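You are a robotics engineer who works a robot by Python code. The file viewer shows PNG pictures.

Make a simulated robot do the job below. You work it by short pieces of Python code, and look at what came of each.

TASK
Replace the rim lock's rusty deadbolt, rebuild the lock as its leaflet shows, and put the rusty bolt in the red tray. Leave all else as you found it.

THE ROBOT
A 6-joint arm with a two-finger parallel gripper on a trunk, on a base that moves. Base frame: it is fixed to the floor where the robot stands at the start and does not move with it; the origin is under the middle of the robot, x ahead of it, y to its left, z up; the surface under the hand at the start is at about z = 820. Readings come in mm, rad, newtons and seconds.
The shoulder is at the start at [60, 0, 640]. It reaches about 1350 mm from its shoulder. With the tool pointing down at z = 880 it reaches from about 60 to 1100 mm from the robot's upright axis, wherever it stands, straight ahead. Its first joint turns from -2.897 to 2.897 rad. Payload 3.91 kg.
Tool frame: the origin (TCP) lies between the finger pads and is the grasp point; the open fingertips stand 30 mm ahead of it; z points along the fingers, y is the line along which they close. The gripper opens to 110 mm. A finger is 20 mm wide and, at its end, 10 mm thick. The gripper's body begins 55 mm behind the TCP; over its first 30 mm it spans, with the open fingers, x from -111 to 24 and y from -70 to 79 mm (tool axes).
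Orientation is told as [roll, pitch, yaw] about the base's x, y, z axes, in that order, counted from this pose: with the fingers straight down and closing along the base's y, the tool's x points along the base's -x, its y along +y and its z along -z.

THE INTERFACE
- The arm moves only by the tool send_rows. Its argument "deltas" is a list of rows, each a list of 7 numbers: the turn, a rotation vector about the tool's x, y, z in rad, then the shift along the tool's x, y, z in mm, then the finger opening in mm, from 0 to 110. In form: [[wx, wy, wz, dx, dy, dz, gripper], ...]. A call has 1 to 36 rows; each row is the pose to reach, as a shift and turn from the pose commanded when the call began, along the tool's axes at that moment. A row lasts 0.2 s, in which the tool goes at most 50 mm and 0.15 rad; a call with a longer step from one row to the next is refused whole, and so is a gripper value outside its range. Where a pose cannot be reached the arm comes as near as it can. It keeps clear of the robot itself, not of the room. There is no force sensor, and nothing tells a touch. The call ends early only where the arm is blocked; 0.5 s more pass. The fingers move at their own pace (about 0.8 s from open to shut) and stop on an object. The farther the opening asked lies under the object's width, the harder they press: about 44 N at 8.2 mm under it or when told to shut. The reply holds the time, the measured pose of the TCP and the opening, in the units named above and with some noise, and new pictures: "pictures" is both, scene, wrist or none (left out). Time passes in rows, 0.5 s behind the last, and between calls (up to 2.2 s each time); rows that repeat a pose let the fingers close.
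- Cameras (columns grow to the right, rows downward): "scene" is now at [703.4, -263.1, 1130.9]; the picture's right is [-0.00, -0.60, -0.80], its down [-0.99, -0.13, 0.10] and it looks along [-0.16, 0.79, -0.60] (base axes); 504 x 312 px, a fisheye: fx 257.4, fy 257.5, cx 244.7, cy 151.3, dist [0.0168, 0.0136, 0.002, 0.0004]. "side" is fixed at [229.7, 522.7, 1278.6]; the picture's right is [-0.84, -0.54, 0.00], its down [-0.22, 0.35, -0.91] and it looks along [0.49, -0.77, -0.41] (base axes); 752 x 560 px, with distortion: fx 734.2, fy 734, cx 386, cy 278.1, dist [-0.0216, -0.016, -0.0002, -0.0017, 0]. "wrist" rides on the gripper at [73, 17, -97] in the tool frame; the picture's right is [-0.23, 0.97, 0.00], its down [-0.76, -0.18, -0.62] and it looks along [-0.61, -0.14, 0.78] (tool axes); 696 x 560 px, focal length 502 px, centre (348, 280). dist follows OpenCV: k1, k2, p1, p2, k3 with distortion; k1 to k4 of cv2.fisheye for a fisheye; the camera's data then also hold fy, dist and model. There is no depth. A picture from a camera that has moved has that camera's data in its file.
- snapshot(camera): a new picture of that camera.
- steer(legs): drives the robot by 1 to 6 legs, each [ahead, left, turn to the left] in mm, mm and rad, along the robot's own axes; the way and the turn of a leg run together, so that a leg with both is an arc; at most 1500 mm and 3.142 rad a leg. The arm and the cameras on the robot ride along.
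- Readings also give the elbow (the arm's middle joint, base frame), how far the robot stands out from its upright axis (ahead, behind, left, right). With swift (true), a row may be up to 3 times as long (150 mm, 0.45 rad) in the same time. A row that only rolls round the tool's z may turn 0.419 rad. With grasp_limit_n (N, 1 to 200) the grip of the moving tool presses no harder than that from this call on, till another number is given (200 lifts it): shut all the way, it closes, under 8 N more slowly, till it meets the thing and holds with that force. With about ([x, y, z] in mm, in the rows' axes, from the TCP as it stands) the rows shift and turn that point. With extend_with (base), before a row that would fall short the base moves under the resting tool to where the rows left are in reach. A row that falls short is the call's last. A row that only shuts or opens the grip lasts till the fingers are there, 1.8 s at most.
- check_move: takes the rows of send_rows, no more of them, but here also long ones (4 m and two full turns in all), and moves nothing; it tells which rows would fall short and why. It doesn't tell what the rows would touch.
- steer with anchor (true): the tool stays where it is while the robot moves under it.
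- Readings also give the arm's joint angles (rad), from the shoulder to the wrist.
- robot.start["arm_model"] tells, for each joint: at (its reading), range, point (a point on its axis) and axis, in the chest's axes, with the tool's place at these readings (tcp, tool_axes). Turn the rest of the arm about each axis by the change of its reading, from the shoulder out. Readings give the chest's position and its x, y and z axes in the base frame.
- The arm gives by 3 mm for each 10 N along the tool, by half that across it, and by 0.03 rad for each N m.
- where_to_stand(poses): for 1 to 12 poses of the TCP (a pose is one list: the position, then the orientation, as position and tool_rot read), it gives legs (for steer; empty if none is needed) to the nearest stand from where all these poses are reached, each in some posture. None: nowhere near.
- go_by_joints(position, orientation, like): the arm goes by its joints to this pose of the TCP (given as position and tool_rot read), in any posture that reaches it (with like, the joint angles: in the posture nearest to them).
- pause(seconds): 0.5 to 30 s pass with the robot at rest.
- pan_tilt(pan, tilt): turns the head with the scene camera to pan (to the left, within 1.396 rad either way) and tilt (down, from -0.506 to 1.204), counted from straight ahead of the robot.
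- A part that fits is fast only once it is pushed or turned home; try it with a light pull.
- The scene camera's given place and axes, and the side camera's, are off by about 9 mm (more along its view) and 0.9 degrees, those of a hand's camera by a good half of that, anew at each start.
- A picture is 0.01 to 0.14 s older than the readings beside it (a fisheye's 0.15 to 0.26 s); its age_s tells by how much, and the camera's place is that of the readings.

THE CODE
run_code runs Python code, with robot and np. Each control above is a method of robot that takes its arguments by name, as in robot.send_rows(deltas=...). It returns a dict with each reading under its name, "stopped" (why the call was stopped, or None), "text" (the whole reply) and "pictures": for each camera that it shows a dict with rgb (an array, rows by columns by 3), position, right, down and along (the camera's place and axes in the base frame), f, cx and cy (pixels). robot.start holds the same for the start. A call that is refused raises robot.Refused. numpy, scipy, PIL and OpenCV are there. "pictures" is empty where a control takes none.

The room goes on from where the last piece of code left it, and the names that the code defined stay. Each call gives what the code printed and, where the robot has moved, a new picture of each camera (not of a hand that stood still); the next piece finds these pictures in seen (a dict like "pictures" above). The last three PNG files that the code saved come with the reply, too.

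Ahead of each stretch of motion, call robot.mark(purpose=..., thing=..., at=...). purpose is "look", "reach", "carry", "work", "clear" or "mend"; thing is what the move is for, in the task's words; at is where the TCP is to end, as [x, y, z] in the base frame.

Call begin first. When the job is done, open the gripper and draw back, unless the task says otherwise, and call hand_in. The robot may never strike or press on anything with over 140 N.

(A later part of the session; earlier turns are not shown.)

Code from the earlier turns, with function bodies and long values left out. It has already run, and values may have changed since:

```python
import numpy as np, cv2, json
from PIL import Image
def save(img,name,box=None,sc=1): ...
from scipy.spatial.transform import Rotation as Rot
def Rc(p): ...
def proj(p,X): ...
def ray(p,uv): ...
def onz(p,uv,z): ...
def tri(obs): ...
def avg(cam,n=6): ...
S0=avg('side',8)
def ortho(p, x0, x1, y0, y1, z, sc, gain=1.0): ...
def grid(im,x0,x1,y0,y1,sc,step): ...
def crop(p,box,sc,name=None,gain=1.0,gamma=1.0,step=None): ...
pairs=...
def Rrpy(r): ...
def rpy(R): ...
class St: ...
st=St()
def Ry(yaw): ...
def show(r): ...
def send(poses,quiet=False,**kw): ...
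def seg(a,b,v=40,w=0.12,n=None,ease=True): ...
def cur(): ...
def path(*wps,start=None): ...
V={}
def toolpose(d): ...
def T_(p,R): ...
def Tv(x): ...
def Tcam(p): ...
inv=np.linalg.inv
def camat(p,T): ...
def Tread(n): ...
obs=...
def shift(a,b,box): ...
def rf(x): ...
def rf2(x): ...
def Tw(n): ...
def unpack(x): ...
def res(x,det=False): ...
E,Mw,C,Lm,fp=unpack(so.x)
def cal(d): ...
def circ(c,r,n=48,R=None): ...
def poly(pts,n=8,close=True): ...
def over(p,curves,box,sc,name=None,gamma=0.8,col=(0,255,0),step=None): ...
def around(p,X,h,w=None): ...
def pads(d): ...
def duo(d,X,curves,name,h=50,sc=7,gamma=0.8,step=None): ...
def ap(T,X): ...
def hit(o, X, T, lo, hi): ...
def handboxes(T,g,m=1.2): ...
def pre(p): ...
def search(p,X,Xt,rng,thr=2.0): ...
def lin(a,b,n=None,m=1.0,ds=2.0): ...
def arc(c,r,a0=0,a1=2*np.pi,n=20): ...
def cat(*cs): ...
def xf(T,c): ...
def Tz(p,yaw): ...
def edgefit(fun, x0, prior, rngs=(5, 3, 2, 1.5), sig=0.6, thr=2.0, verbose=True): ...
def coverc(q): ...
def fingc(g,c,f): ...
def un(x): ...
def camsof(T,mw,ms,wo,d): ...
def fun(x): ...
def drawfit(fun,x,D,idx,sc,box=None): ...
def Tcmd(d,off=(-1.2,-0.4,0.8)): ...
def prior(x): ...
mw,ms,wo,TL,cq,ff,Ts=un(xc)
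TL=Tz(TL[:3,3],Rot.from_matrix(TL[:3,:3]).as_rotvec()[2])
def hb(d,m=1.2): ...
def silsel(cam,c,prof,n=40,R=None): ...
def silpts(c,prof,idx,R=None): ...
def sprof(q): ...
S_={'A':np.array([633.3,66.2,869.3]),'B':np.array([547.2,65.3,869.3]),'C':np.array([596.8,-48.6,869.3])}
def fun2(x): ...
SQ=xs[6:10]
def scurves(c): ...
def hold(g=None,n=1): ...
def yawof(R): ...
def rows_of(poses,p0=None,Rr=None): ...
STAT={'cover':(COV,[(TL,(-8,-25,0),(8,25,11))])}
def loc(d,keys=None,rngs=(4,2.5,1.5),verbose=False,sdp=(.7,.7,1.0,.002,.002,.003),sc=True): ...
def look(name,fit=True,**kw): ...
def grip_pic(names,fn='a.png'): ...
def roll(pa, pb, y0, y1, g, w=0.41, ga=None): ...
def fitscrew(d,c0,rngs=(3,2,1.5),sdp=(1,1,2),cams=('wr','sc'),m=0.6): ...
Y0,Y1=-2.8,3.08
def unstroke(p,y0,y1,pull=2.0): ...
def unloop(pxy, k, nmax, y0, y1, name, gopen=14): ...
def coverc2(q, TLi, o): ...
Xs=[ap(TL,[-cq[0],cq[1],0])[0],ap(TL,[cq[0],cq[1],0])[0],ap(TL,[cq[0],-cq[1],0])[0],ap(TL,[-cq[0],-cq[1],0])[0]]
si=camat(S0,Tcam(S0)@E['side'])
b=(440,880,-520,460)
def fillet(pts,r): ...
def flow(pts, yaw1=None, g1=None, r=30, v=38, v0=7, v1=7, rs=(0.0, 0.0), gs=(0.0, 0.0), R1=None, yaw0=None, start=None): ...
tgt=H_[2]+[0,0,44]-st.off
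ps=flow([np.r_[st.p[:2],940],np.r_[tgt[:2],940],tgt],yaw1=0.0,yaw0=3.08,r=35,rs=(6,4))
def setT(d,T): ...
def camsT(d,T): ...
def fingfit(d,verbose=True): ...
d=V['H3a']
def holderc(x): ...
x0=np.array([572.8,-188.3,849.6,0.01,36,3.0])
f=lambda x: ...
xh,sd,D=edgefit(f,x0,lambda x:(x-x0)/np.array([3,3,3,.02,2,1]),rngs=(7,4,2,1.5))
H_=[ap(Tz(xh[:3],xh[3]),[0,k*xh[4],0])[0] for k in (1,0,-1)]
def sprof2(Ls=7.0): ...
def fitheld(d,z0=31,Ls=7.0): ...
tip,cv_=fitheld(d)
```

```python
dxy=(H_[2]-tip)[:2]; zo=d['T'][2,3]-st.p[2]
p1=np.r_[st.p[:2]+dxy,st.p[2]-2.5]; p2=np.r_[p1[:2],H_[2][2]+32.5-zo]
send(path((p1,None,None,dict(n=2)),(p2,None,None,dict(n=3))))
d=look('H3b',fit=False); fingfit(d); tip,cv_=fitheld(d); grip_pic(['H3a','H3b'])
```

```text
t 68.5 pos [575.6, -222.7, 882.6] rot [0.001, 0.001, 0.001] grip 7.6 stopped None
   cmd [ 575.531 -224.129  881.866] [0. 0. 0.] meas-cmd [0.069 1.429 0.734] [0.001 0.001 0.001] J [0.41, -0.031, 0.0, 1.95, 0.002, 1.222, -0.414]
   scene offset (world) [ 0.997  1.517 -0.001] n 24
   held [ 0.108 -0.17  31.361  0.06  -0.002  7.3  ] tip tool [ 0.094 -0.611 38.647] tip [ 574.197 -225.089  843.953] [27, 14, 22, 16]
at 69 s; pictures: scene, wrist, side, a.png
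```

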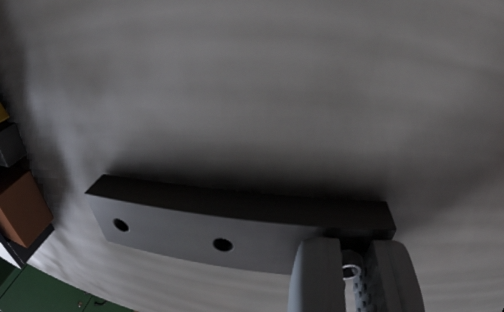

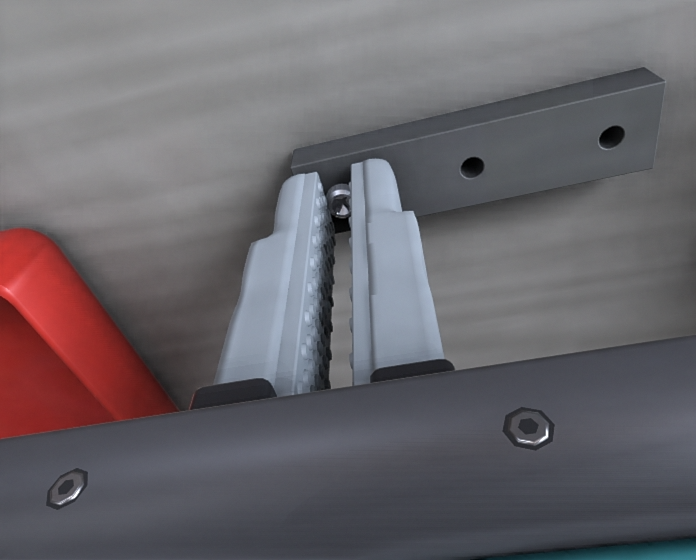

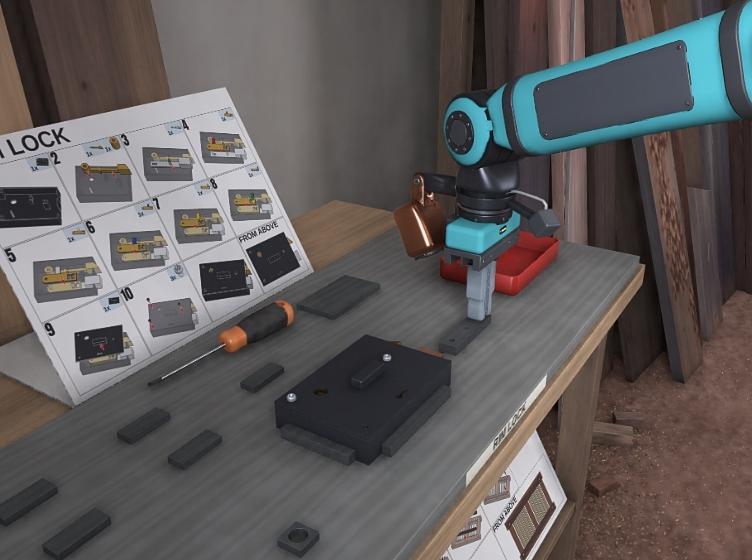

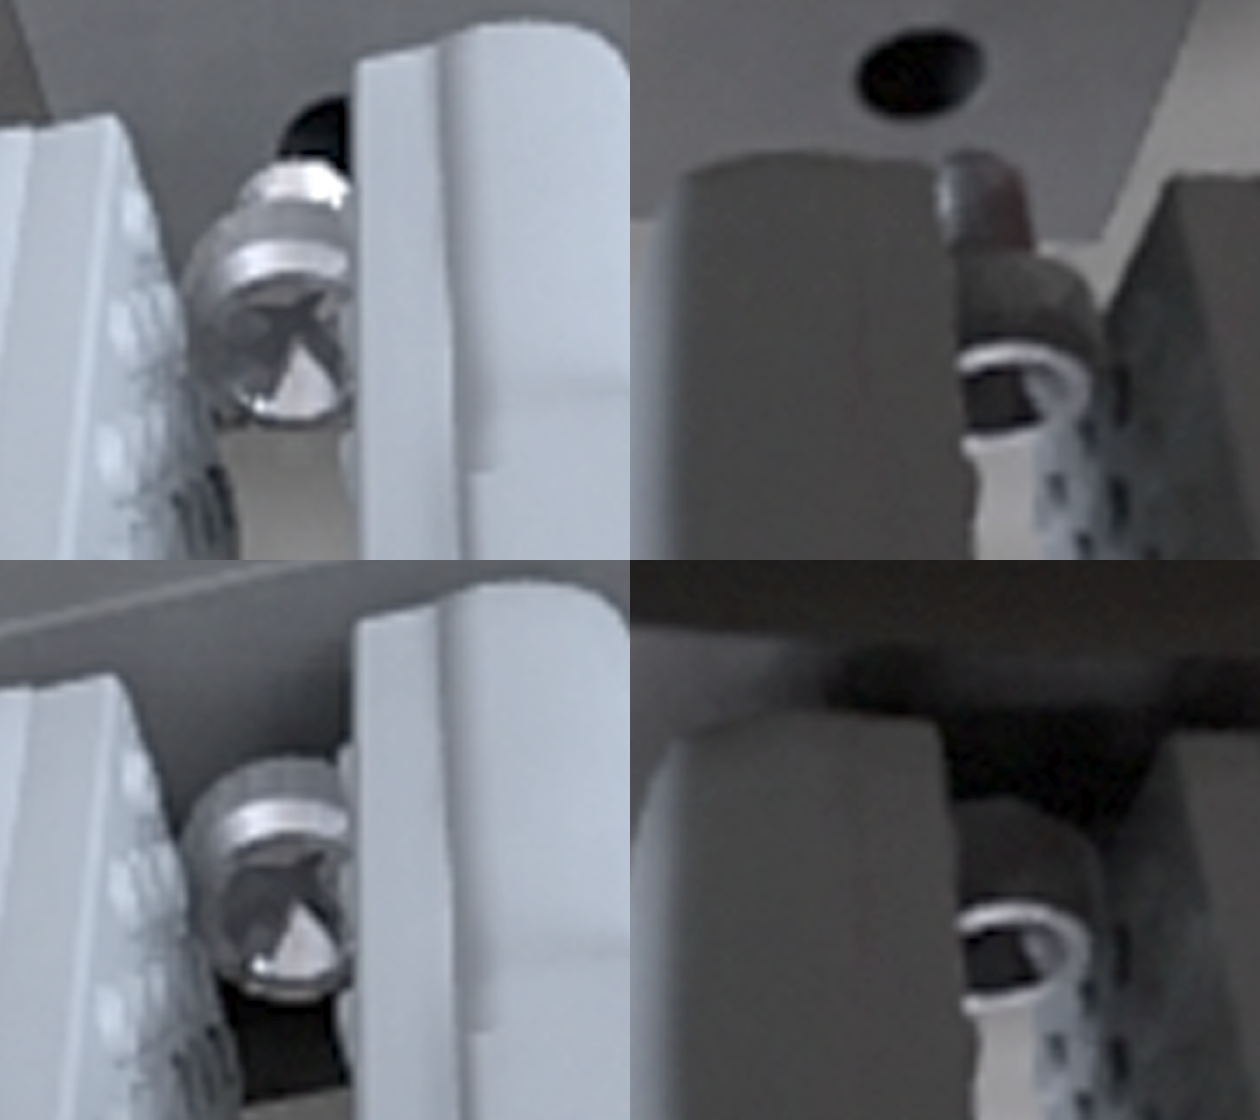

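```python
HC={2:st.p.copy()}
def loc(d,rngs=(4,2.5,1.5),verbose=False,sdp=(.7,.7,1.0,.0015,.0015,.003),keys=None,extra=[]):
    T0=d['T']; cs0=camsT(d,T0); items=[]
    for cam in cs0:
        cl=[];bx=hb(d)+list(extra)
        for k in (keys or STAT):
            c,b=STAT[k](cam['position']); cl.append(c); bx=bx+b
        items.append((cat(*cl),bx))
    def f(x): return [(c,it[0],it[1]) for c,it in zip(camsT(d,T0@Tv(x)),items)]
    x,sd,D=edgefit(f,np.zeros(6),lambda x:x/np.array(sdp),rngs=rngs,verbose=verbose)
    setT(d,T0@Tv(x)); d['fit']=(f,x,D)
    print('   loc',d['T'][:3,3],rpy(d['T'][:3,:3]),'true-cmd',d['T'][:3,3]-d['cmd'][0],'n',[int(e[2].sum()) for e in D],'sd',sd[:3].round(2))
    return d
STAT={'cover':lambda o:(coverc2(cq,TL,ap(inv(TL),o)[0]),[(TL,(-8,-25,0),(8,25,11))]),
      'holder':lambda o:(holderc(xh),[(TL,(-55,-80,-33),(55,80,0))])}
def look(name,fit=True,**kw):
    d={c:robot.snapshot(camera=c)['pictures'][c] for c in ('wrist','scene','side')}
    d['cmd']=cur(); d['read']={k:v for k,v in st.last.items() if k!='pictures'}
    T=T_(st.p+st.off,st.R@Rot.from_rotvec([0,0.001,0.002]).as_matrix()); T[2,3]=d['read']['position'][2]-0.2
    d['si']=camat(d['side'],Tcam(d['side'])@E['side'])
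    V[name]=setT(d,T)
    if d['read']['gripper_width']<70: fingfit(d,False)
    if fit: loc(d,**kw)
    return d
robot.mark(purpose='clear',thing='first cover screw',at=(st.p+[0,0,20]).tolist())
send(hold(15),quiet=True)
tgt=S_['A']+[0,0,33.0]-st.off
robot.mark(purpose='reach',thing="far corner screw of the lock's cover",at=tgt.tolist())
send(flow([np.r_[st.p[:2],928],np.r_[tgt[:2],928],tgt],yaw1=Y0,yaw0=0,r=25,rs=(6,5)))
d=look('A0'); c=fitscrew(d,S_['A']); duo(d,c,scurves(c)+pads(d),'a.png');
```

```text
t 74.8 pos [633.9, 68.0, 903.2] rot [-0.004, 0.0, -2.799] grip 14.8 stopped None
   cmd [634.916  66.63  901.897] [ 0.   0.  -2.8] meas-cmd [-1.016  1.37   1.303] [0.004 0.001 0.001] J [-0.117, -0.01, 0.0, 1.89, 0.003, 1.26, 2.913]
   loc [634.79   65.811 902.015] [ 0.001  0.002 -2.8  ] true-cmd [-0.126 -0.819  0.118] n [1, 76] sd [0.1  0.06 0.08]
   screw [634.302  66.439 868.683] in tool [-0.327 -0.791 33.331] n [41, 44]
at 75 s; pictures: scene, wrist, side, a.png
```

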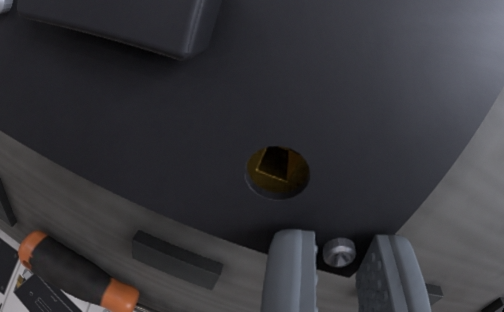

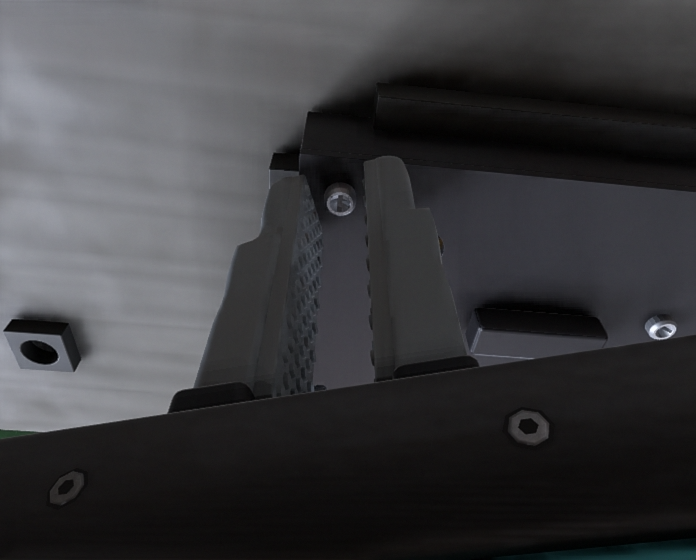

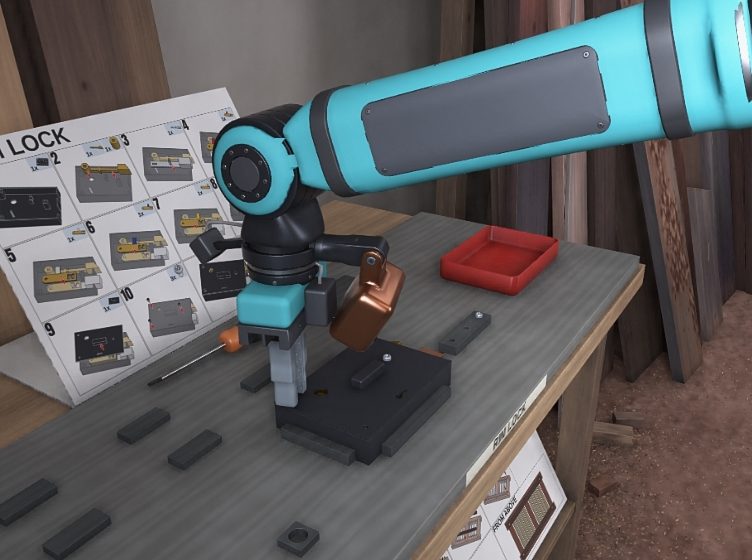

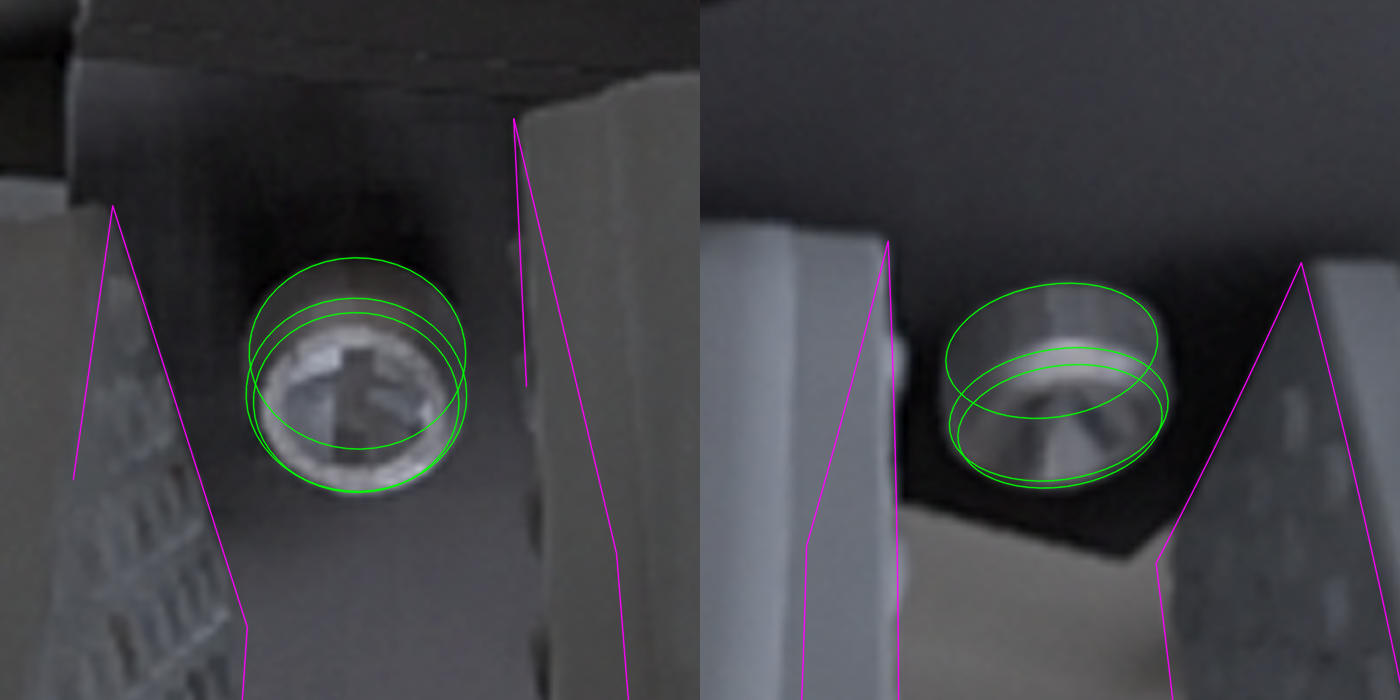

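```python
def strokes(pxy,zc,k0,k1,y0,y1,gopen=14,ylast=None,name=None):
    # zc: commanded height at which the fingertips just touch the cover
    for k in range(k0,k1):
        z=zc+max(0.4 if k else -0.2,0.75*k-1.4); p=np.r_[pxy,z]
        if k==0: ps=[(p,Ry(y0),st.g),(p,Ry(y0),st.g),(p,Ry(y0),0)]
        else: ps=hold(gopen)+roll(p,p,y1,y0,gopen)+[(p,Ry(y0),0)]
        send(ps,quiet=True)
        last=(k==5)
        send(roll(p+[0,0,2.0 if last else 0.6],p+[0,0,3.0 if last else 1.0],y0,ylast if last and ylast is not None else y1,0))
        if name: look(name+str(k+1),fit=False)
pA=st.p[:2]+0.8*(c-d['T'][:3,3])[:2]; zcA=st.p[2]-1.33
robot.mark(purpose='work',thing="far corner screw of the lock's cover",at=[*pA,zcA])
strokes(pA,zcA,0,2,Y0,Y1,name='As')
grip_pic(['As1','As2'])
for n in ['As1','As2']: d=V[n]; loc(d); fitscrew(d,ap(d['T'],[0.1,0,31.7])[0],m=-0.8)
```

```text
t 79.6 pos [632.6, 68.6, 902.7] rot [0.002, 0.001, 3.081] grip 7.3 stopped None
   cmd [634.526  67.132 901.367] [0.   0.   3.08] meas-cmd [-1.926  1.468  1.333] [-0.002 -0.001  0.001] J [-0.12, -0.012, 0.0, 1.894, -0.003, 1.257, -2.96]
t 88.0 pos [632.8, 67.5, 903.7] rot [-0.003, 0.0, 3.082] grip 7.2 stopped None
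   cmd [634.526  67.132 901.967] [0.   0.   3.08] meas-cmd [-1.726  0.368  1.733] [ 0.003 -0.     0.002] J [-0.119, -0.012, 0.0, 1.892, 0.002, 1.26, -2.965]
   loc [633.867  66.182 901.887] [0.003 0.003 3.08 ] true-cmd [-0.659 -0.95   0.519] n [19, 83] sd [0.08 0.05 0.06]
   screw [633.854  66.311 869.761] in tool [-0.105 -0.224 32.125] n [26, 24]
   loc [633.57   66.07  902.481] [-0.     0.002  3.077] true-cmd [-0.955 -1.063  0.513] n [23, 84] sd [0.08 0.05 0.06]
   screw [633.84   66.203 870.33 ] in tool [ 0.201 -0.148 32.151] n [27, 25]
at 88 s; pictures: scene, wrist, side, a.png
```

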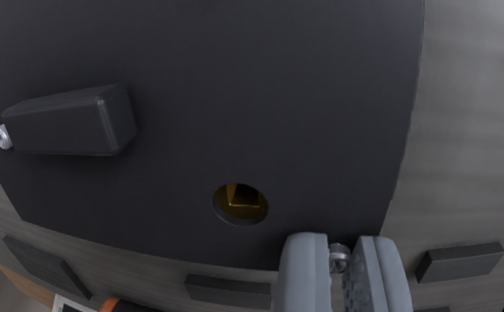

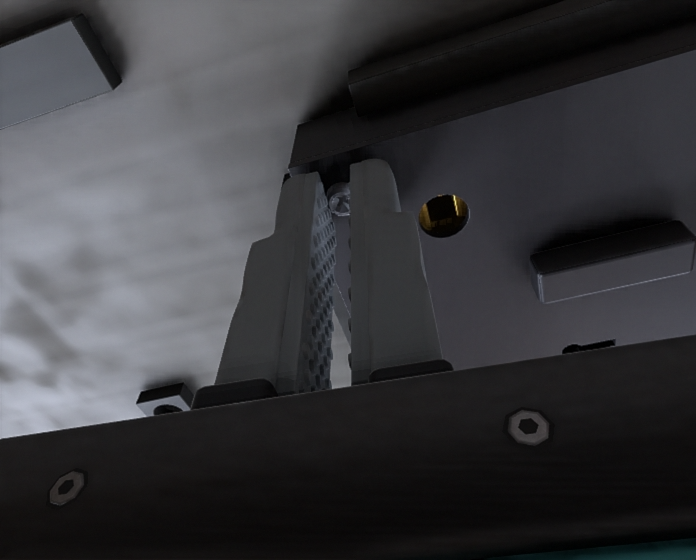

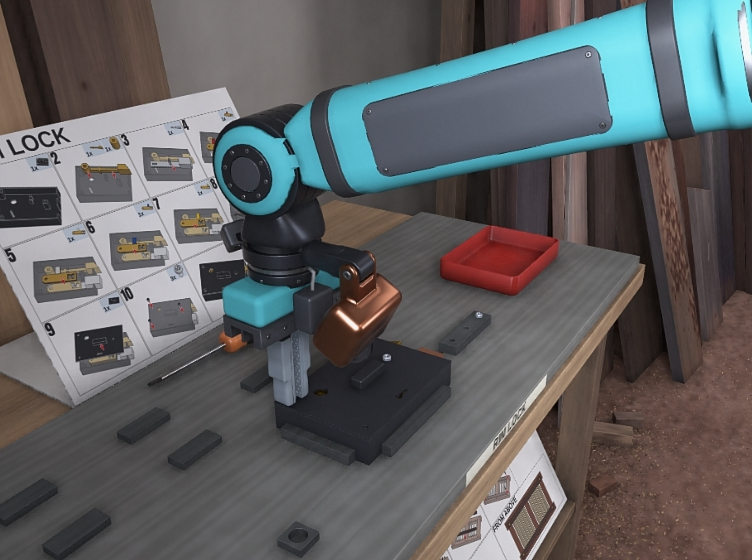

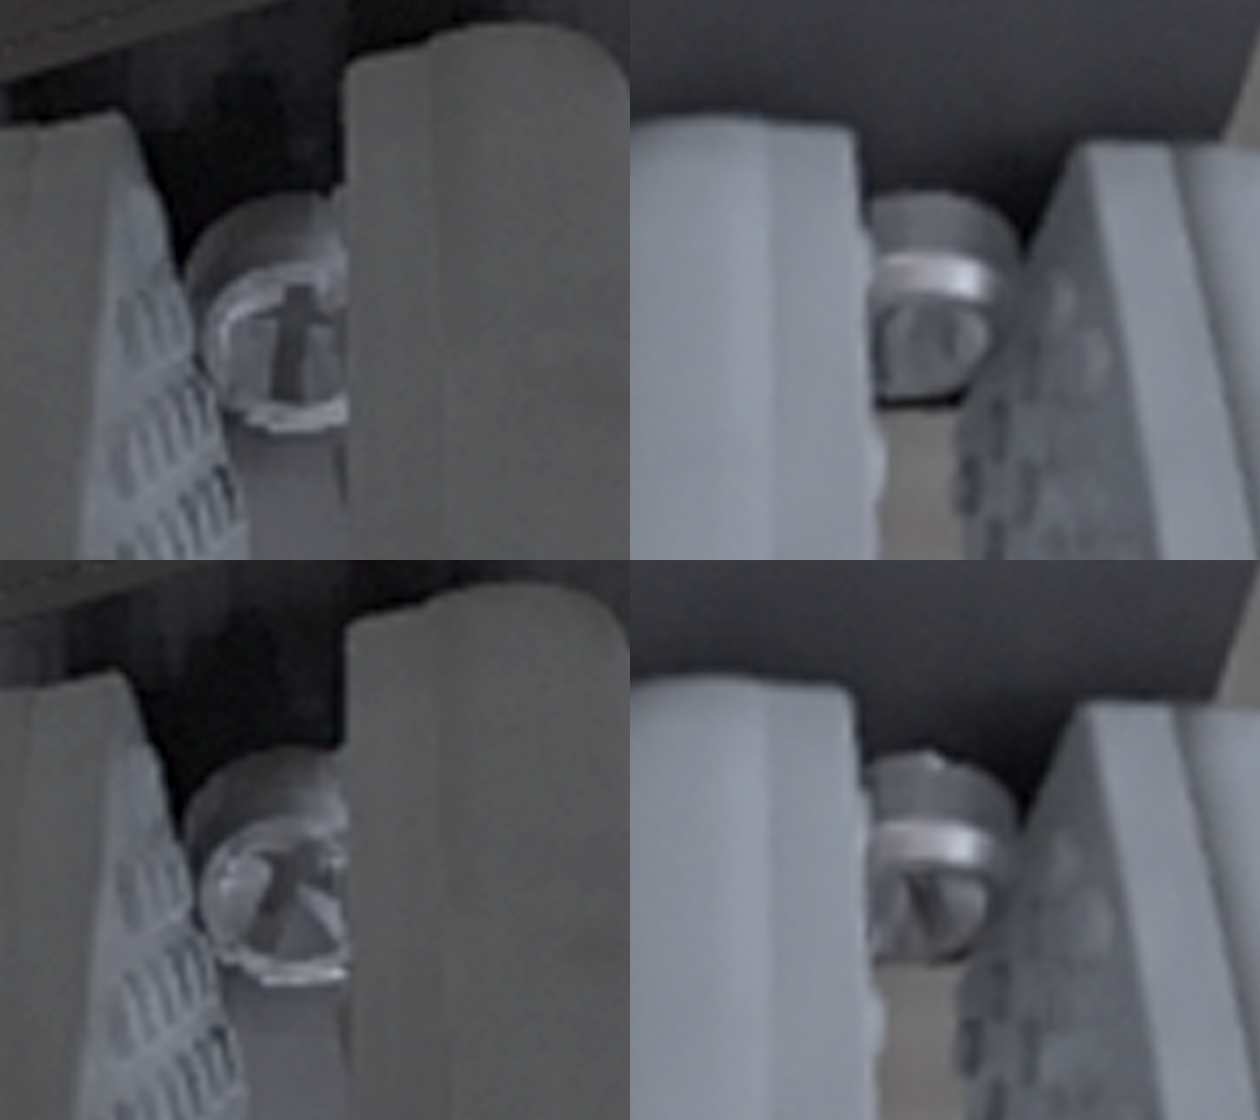

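```python
strokes(pA,zcA,2,6,Y0,Y1,ylast=0.0,name='As')
grip_pic(['As5','As6'])
for n in ['As5','As6']: d=V[n]; loc(d); fitscrew(d,ap(d['T'],[0.1,0,30.8])[0],m=-0.8)
```

```text
t 96.4 pos [633.8, 68.4, 903.0] rot [-0.001, 0.003, 3.081] grip 7.6 stopped None
   cmd [634.526  67.132 901.967] [0.   0.   3.08] meas-cmd [-0.726  1.268  1.033] [ 0.001 -0.003  0.001] J [-0.119, -0.012, 0.0, 1.894, 0.0, 1.253, -2.962]
t 104.8 pos [633.8, 67.7, 902.6] rot [-0.002, -0.001, 3.083] grip 7.8 stopped None
   cmd [634.526  67.132 902.417] [0.   0.   3.08] meas-cmd [-0.726  0.568  0.183] [0.002 0.001 0.003] J [-0.119, -0.012, 0.0, 1.892, 0.002, 1.26, -2.965]
t 113.2 pos [633.1, 67.7, 903.9] rot [-0.001, -0.005, 3.082] grip 7.8 stopped None
   cmd [634.526  67.132 903.167] [0.   0.   3.08] meas-cmd [-1.426  0.568  0.733] [0.001 0.005 0.002] J [-0.119, -0.01, 0.0, 1.89, 0.002, 1.264, -2.964]
t 120.0 pos [631.1, 68.4, 906.8] rot [-0.002, -0.005, 0.0] grip 7.9 stopped None
   cmd [634.526  67.132 905.917] [0. 0. 0.] meas-cmd [-3.426  1.268  0.883] [-0.002 -0.005 -0.   ] J [-0.12, -0.016, 0.0, 1.888, -0.002, 1.262, 0.119]
   loc [633.757  66.045 903.674] [0.    0.001 3.077] true-cmd [-0.769 -1.087  0.506] n [20, 93] sd [0.08 0.05 0.06]
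   screw [633.961  66.138 872.734] in tool [ 0.153 -0.119 30.94 ] n [28, 27]
   loc [633.492  66.933 906.895] [-0.     0.001  0.   ] true-cmd [-1.034 -0.2    0.978] n [49, 2] sd [0.11 0.09 0.21]
   screw [633.62   66.606 876.157] in tool [-0.153 -0.321 30.738] n [28, 21]
at 120 s; pictures: scene, wrist, side, a.png
```

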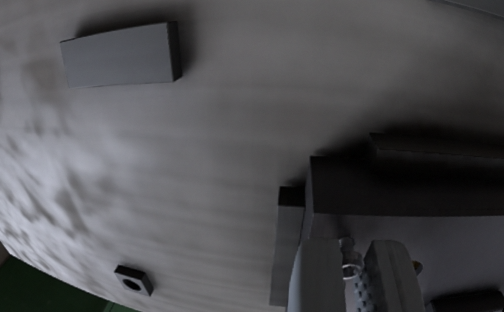

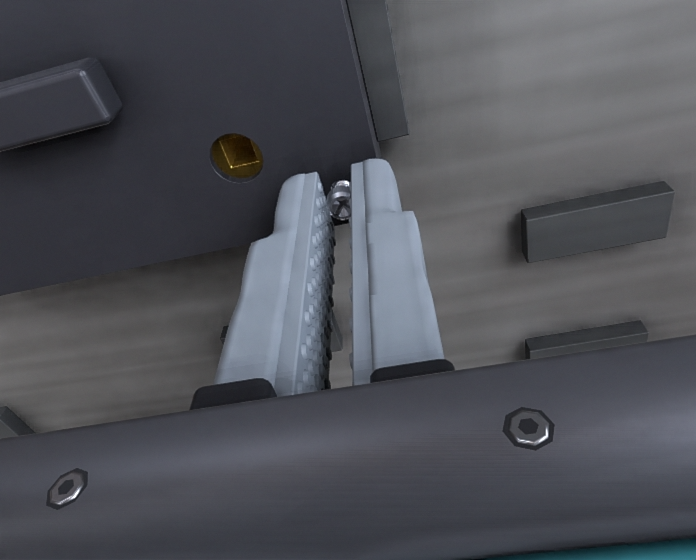

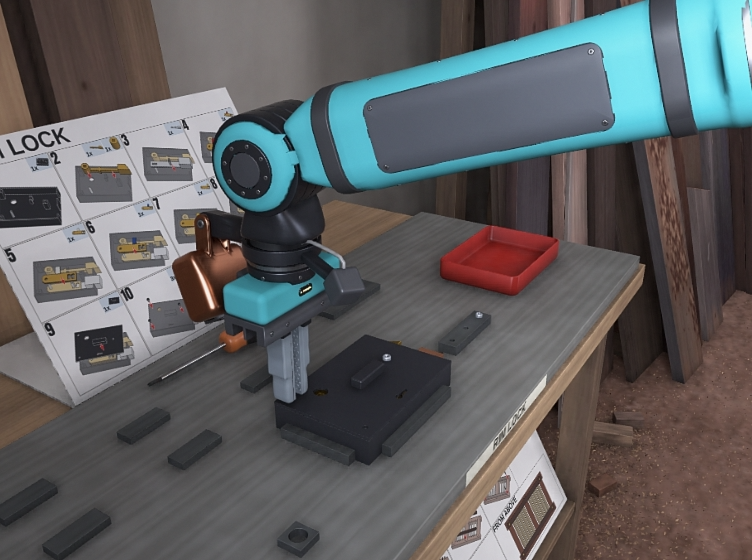

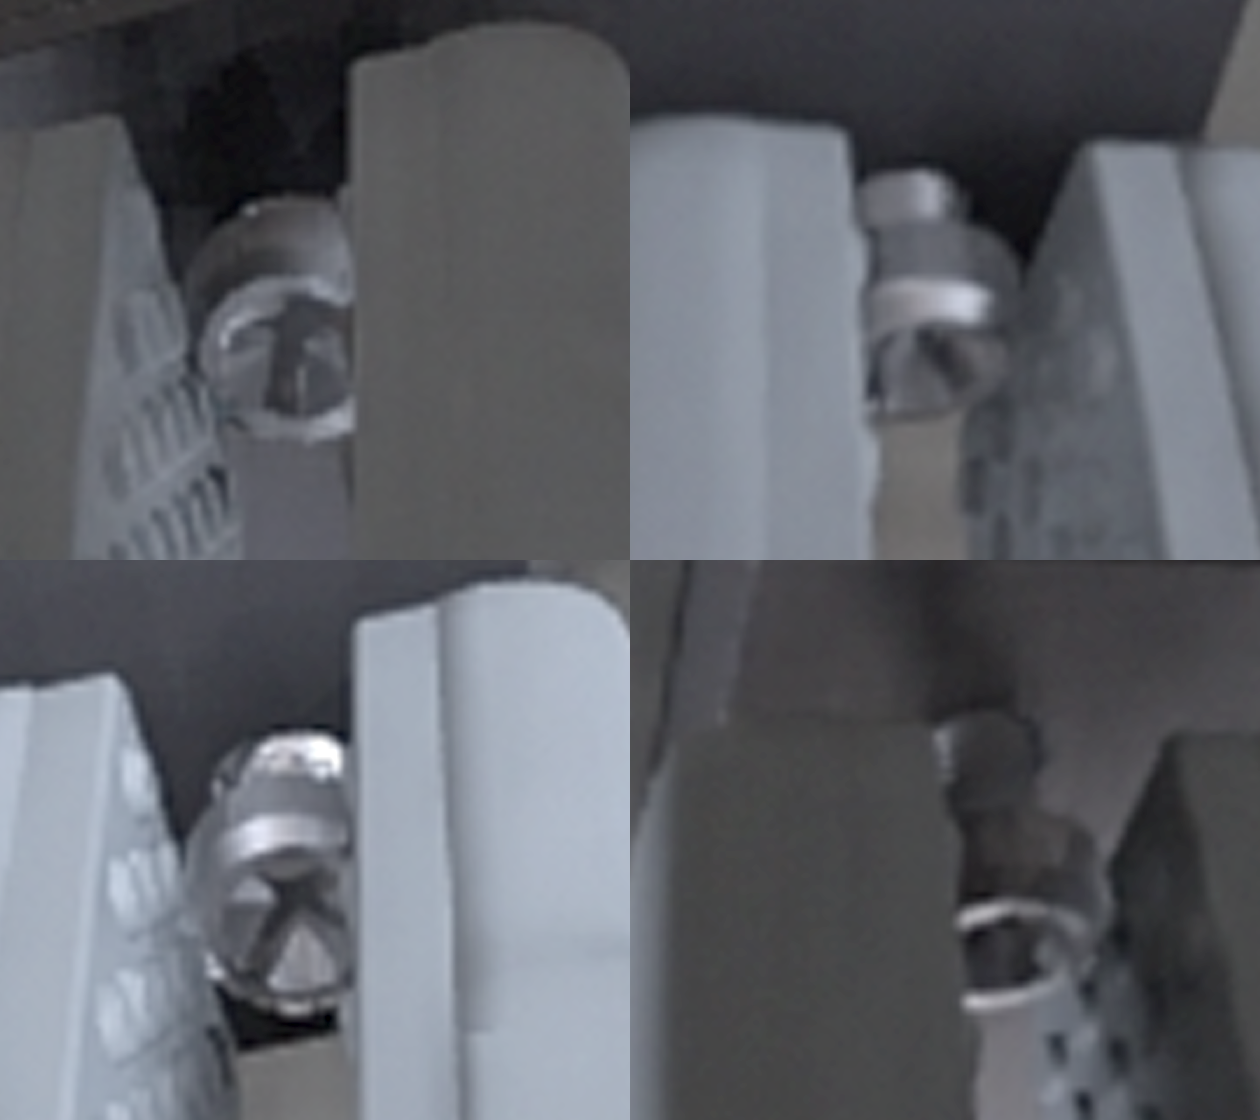

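```python
def toholder(i,name,what):
    tgt=np.r_[HC[2][:2]+(H_[i]-H_[2])[:2],H_[i][2]+42.5-0.7]
    robot.mark(purpose='carry',thing=what+', to the screw holder',at=(H_[i]+[0,0,32]).tolist())
    send(flow([np.r_[st.p[:2],936],np.r_[tgt[:2],936],tgt],yaw1=0.0,r=30))
    d=look(name+'a',keys=['holder'],extra=[(T_(st.p+st.off,st.R),(-4.8,-4.8,26),(4.8,4.8,31)),(T_(st.p+st.off,st.R),(-3,-3,26),(3,3,38.5))]+[(T_(H_[j],np.eye(3)),(-5,-5,-1),(5,5,4)) for j in range(i+1,3)])
    tip,cv_=fitheld(d)
    duo(d,H_[i]+[0,0,5],[circ(h,xh[5]) for h in H_]+cv_,'a.png',h=40,sc=9,gamma=0.7)
    dxy=(H_[i]-tip)[:2]; print('correction',dxy); assert np.abs(dxy).max()<1.6
    zo=d['T'][2,3]-st.p[2]
    p1=np.r_[st.p[:2]+dxy,st.p[2]-2.0]; p2=np.r_[p1[:2],H_[i][2]+32.4-zo]
    send(path((p1,None,None,dict(n=1)),(p2,None,None,dict(n=3)))); HC[i]=st.p.copy()
    look(name+'b',fit=False); grip_pic([name+'a',name+'b'],'b.png')
toholder(1,'H2','second cover screw')
```

```text
t 123.2 pos [574.3, -186.9, 893.1] rot [-0.002, -0.003, 0.0] grip 7.9 stopped None
   cmd [ 575.282 -188.013  892.066] [0. 0. 0.] meas-cmd [-0.982  1.113  1.034] [-0.002 -0.003 -0.   ] J [0.351, -0.059, 0.0, 1.96, 0.002, 1.236, -0.353]
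   loc [ 574.244 -188.756  892.831] [ 0.     0.001 -0.002] true-cmd [-1.038 -0.743  0.766] n [30, 38] sd [0.09 0.07 0.07]
   held [-0.249 -0.011 31.057 -0.008 -0.     7.195] tip tool [-0.253  0.043 38.252] tip [ 574.456 -188.705  854.58 ] [25, 17, 24, 17]
correction [-0.711  0.452]
t 124.3 pos [573.0, -186.3, 882.4] rot [-0.002, -0.005, 0.0] grip 7.9 stopped None
   cmd [ 574.571 -187.561  881.9  ] [0. 0. 0.] meas-cmd [-1.571  1.261  0.5  ] [-0.002 -0.005 -0.   ] J [0.349, -0.056, 0.0, 1.976, 0.002, 1.216, -0.351]
at 124 s; pictures: scene, wrist, side, a.png, b.png
```

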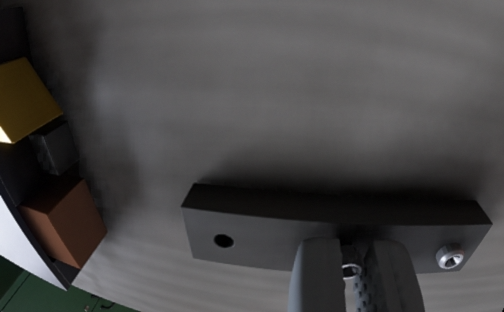

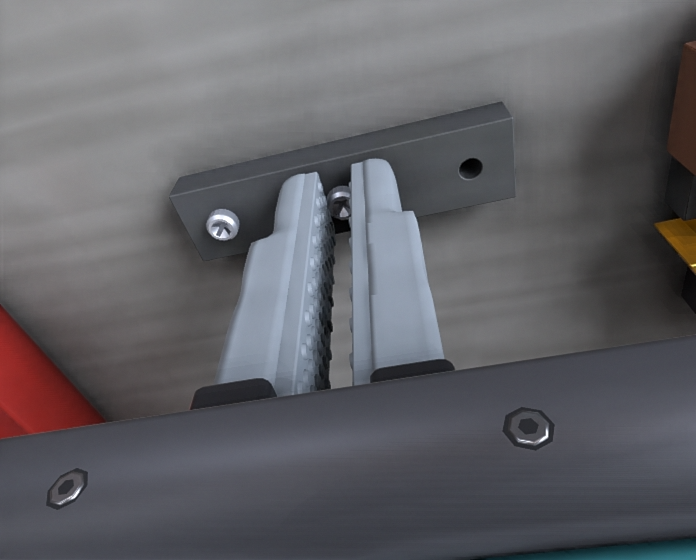

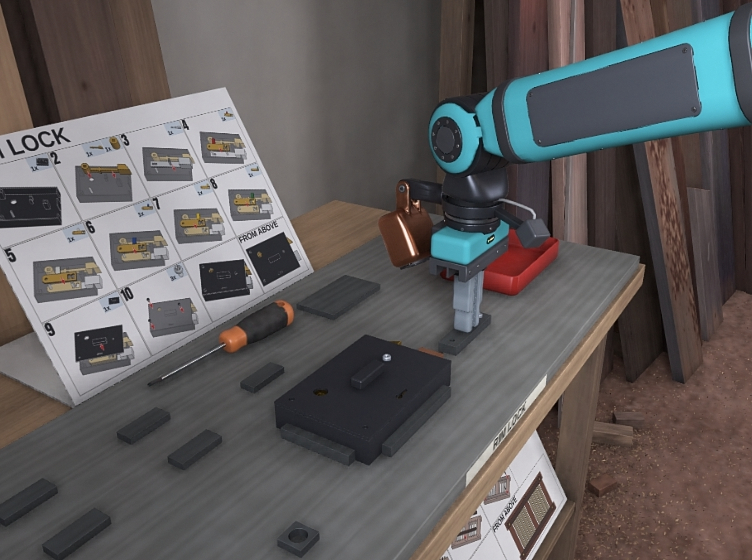

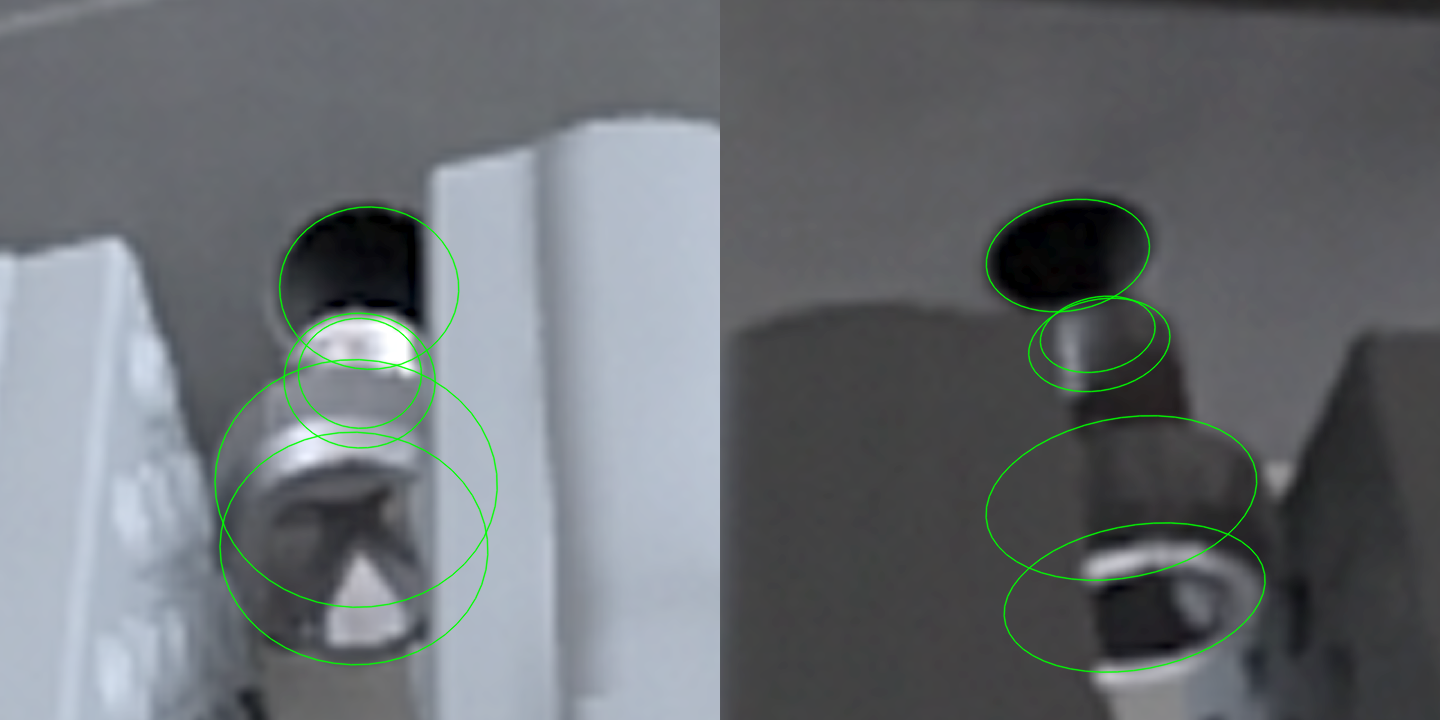

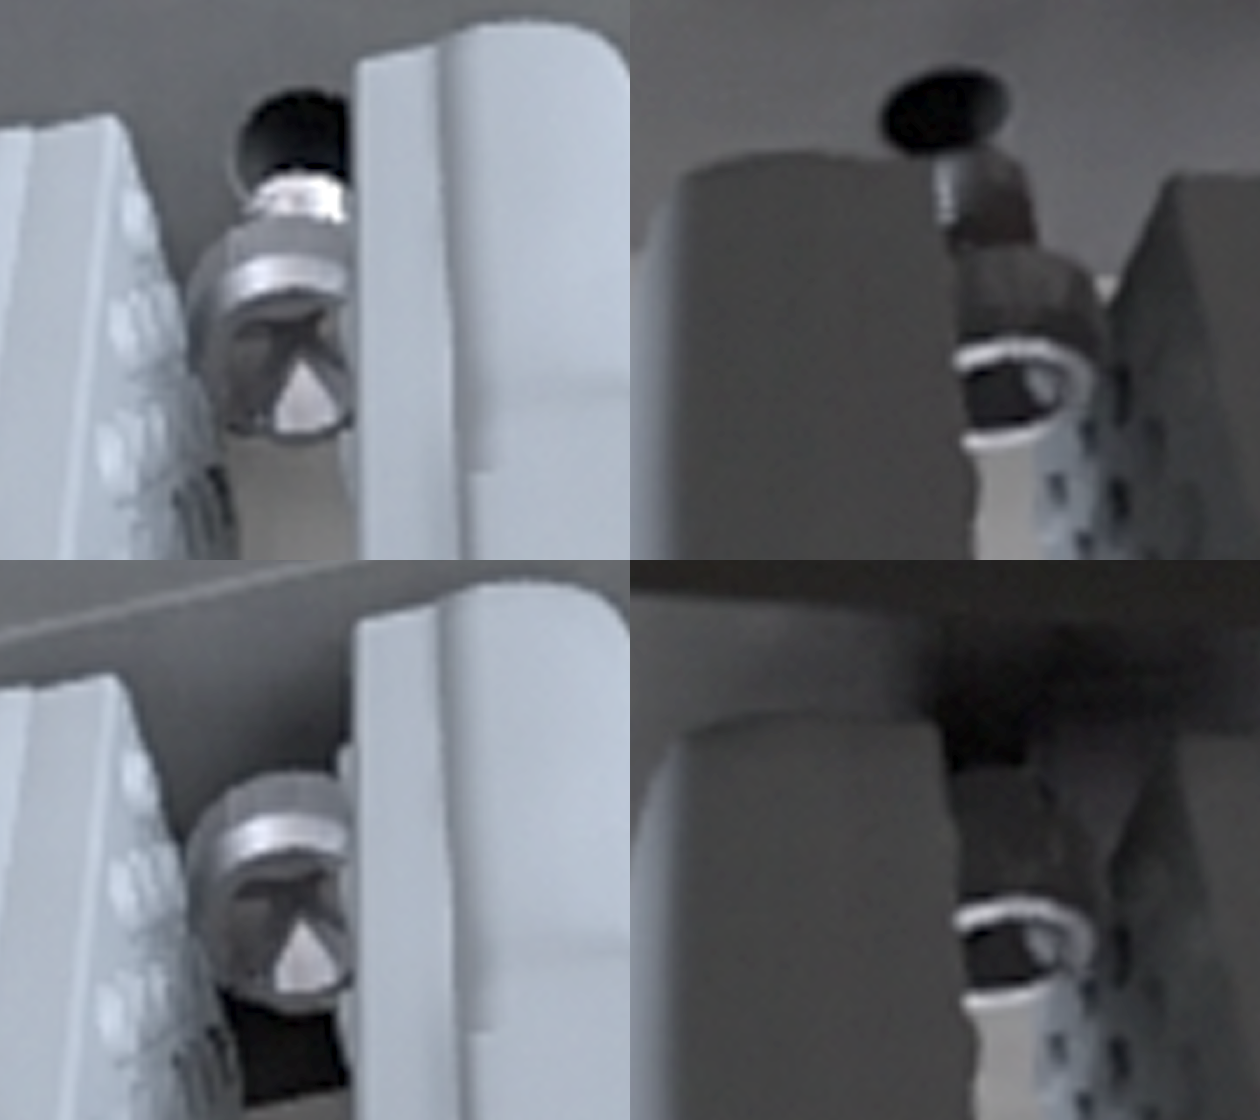

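```python
def boxl(lo,hi):
    x0,y0,z0=lo;x1,y1,z1=hi
    return [poly([(x0,y0,z),(x1,y0,z),(x1,y1,z),(x0,y1,z)]) for z in (z0,z1)]+[poly([(x,y,z0),(x,y,z1)],close=False) for x in (x0,x1) for y in (y0,y1)]
def boxsil(o,lo,hi,ds=2.0,m=1.5,bottom=True,inner=False):
    # silhouette edges of an upright box seen from o (same frame)
    lo=np.array(lo,float);hi=np.array(hi,float); out=[]
    for a in range(3):
        b,c=[k for k in range(3) if k!=a]
        for sb in (0,1):
            for sc_ in (0,1):
                vb=(o[b]>hi[b]) if sb else (o[b]<lo[b]); vc=(o[c]>hi[c]) if sc_ else (o[c]<lo[c])
                if (vb!=vc) or (inner and vb and vc):
                    if not bottom and c==2 and sc_==0: continue
                    out.append((a,b,c,sb,sc_))
    return out
def boxpts(lo,hi,sel,ns):
    o=[]
    for (a,b,c,sb,sc_) in sel:
        p=np.zeros(3);q=np.zeros(3); p[a]=lo[a];q[a]=hi[a]; p[b]=q[b]=(hi if sb else lo)[b]; p[c]=q[c]=(hi if sc_ else lo)[c]
        o.append(lin(p,q,ns[a],m=min(1.5,0.2*(hi[a]-lo[a]))))
    return cat(*o)
k0=np.array([-6.5,-22.5,6.5,22.5,11])
its=[(V[n],c) for n in ['L2','L3','L5','As2','A0'] for c in ['wr','sc']]
sels=[boxsil(ap(inv(TL),d[c]['position'])[0],[k0[0],k0[1],0],k0[2:]) for d,c in its]
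f=lambda x:[(d[c],xf(TL,boxpts([x[0],x[1],0],x[2:],sl,(6,16,4))),hb(d)) for (d,c),sl in zip(its,sels)]
xk,sd,D=edgefit(f,k0,lambda x:(x-k0)/3,rngs=(5,3,2),thr=1.2); print(xk,sd)
kb=[ap(TL,l) for l in boxl([xk[0],xk[1],0],xk[2:])]
duo(V['L2'],TL[:3,3]+[0,-10,0],kb,'a.png',h=88,sc=4);
```

```text
n/med [(50, 0.6), (51, 0.23), (25, 0.21), (25, 0.73), (22, 0.46), (38, 0.29), (44, 0.56), (47, 0.38), (12, 0.5), (23, 0.61)]
[ -6.711 -22.605   6.629  19.889  10.61 ] [0.03  0.055 0.035 0.055 0.066]
at 124 s; pictures: a.png
```

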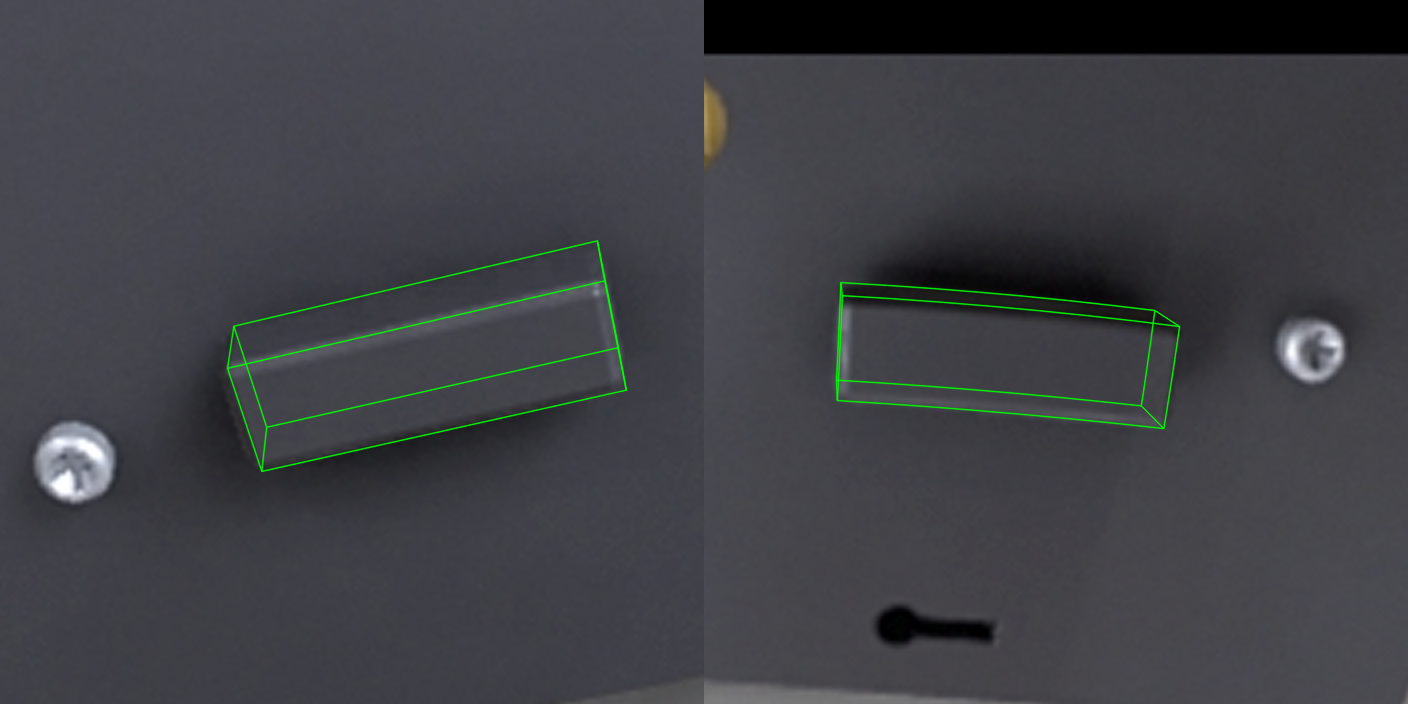

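```python
robot.mark(purpose='clear',thing='second cover screw',at=(st.p+[0,0,20]).tolist())
send(hold(14),quiet=True)
st.off=np.array([-0.9,-0.6,0.5])
tgt=S_['C']+[0,0,33.0]-st.off; YC0,YC1=-3.02,2.86
robot.mark(purpose='reach',thing="third screw of the lock's cover",at=tgt.tolist())
send(flow([np.r_[st.p[:2],924],np.r_[tgt[:2],924],tgt],yaw1=YC0,yaw0=0,r=18,rs=(5,5)))
d=look('C0'); c=fitscrew(d,S_['C']); duo(d,c,scurves(c)+pads(d),'a.png');
```

```text
t 130.2 pos [597.7, -46.7, 902.8] rot [0.004, -0.006, -3.016] grip 13.7 stopped None
   cmd [597.582 -47.833 901.797] [ 0.    0.   -3.02] meas-cmd [0.118 1.133 1.003] [-0.005  0.005  0.004] J [0.086, -0.075, 0.0, 1.958, -0.005, 1.26, 2.932]
   loc [596.553 -49.698 902.43 ] [-0.004  0.002 -3.019] true-cmd [-1.029 -1.865  0.633] n [75, 70] sd [0.07 0.04 0.06]
   screw [597.44  -48.733 869.903] in tool [ 0.921 -0.718 32.532] n [40, 29]
at 130 s; pictures: scene, wrist, side, a.png
```

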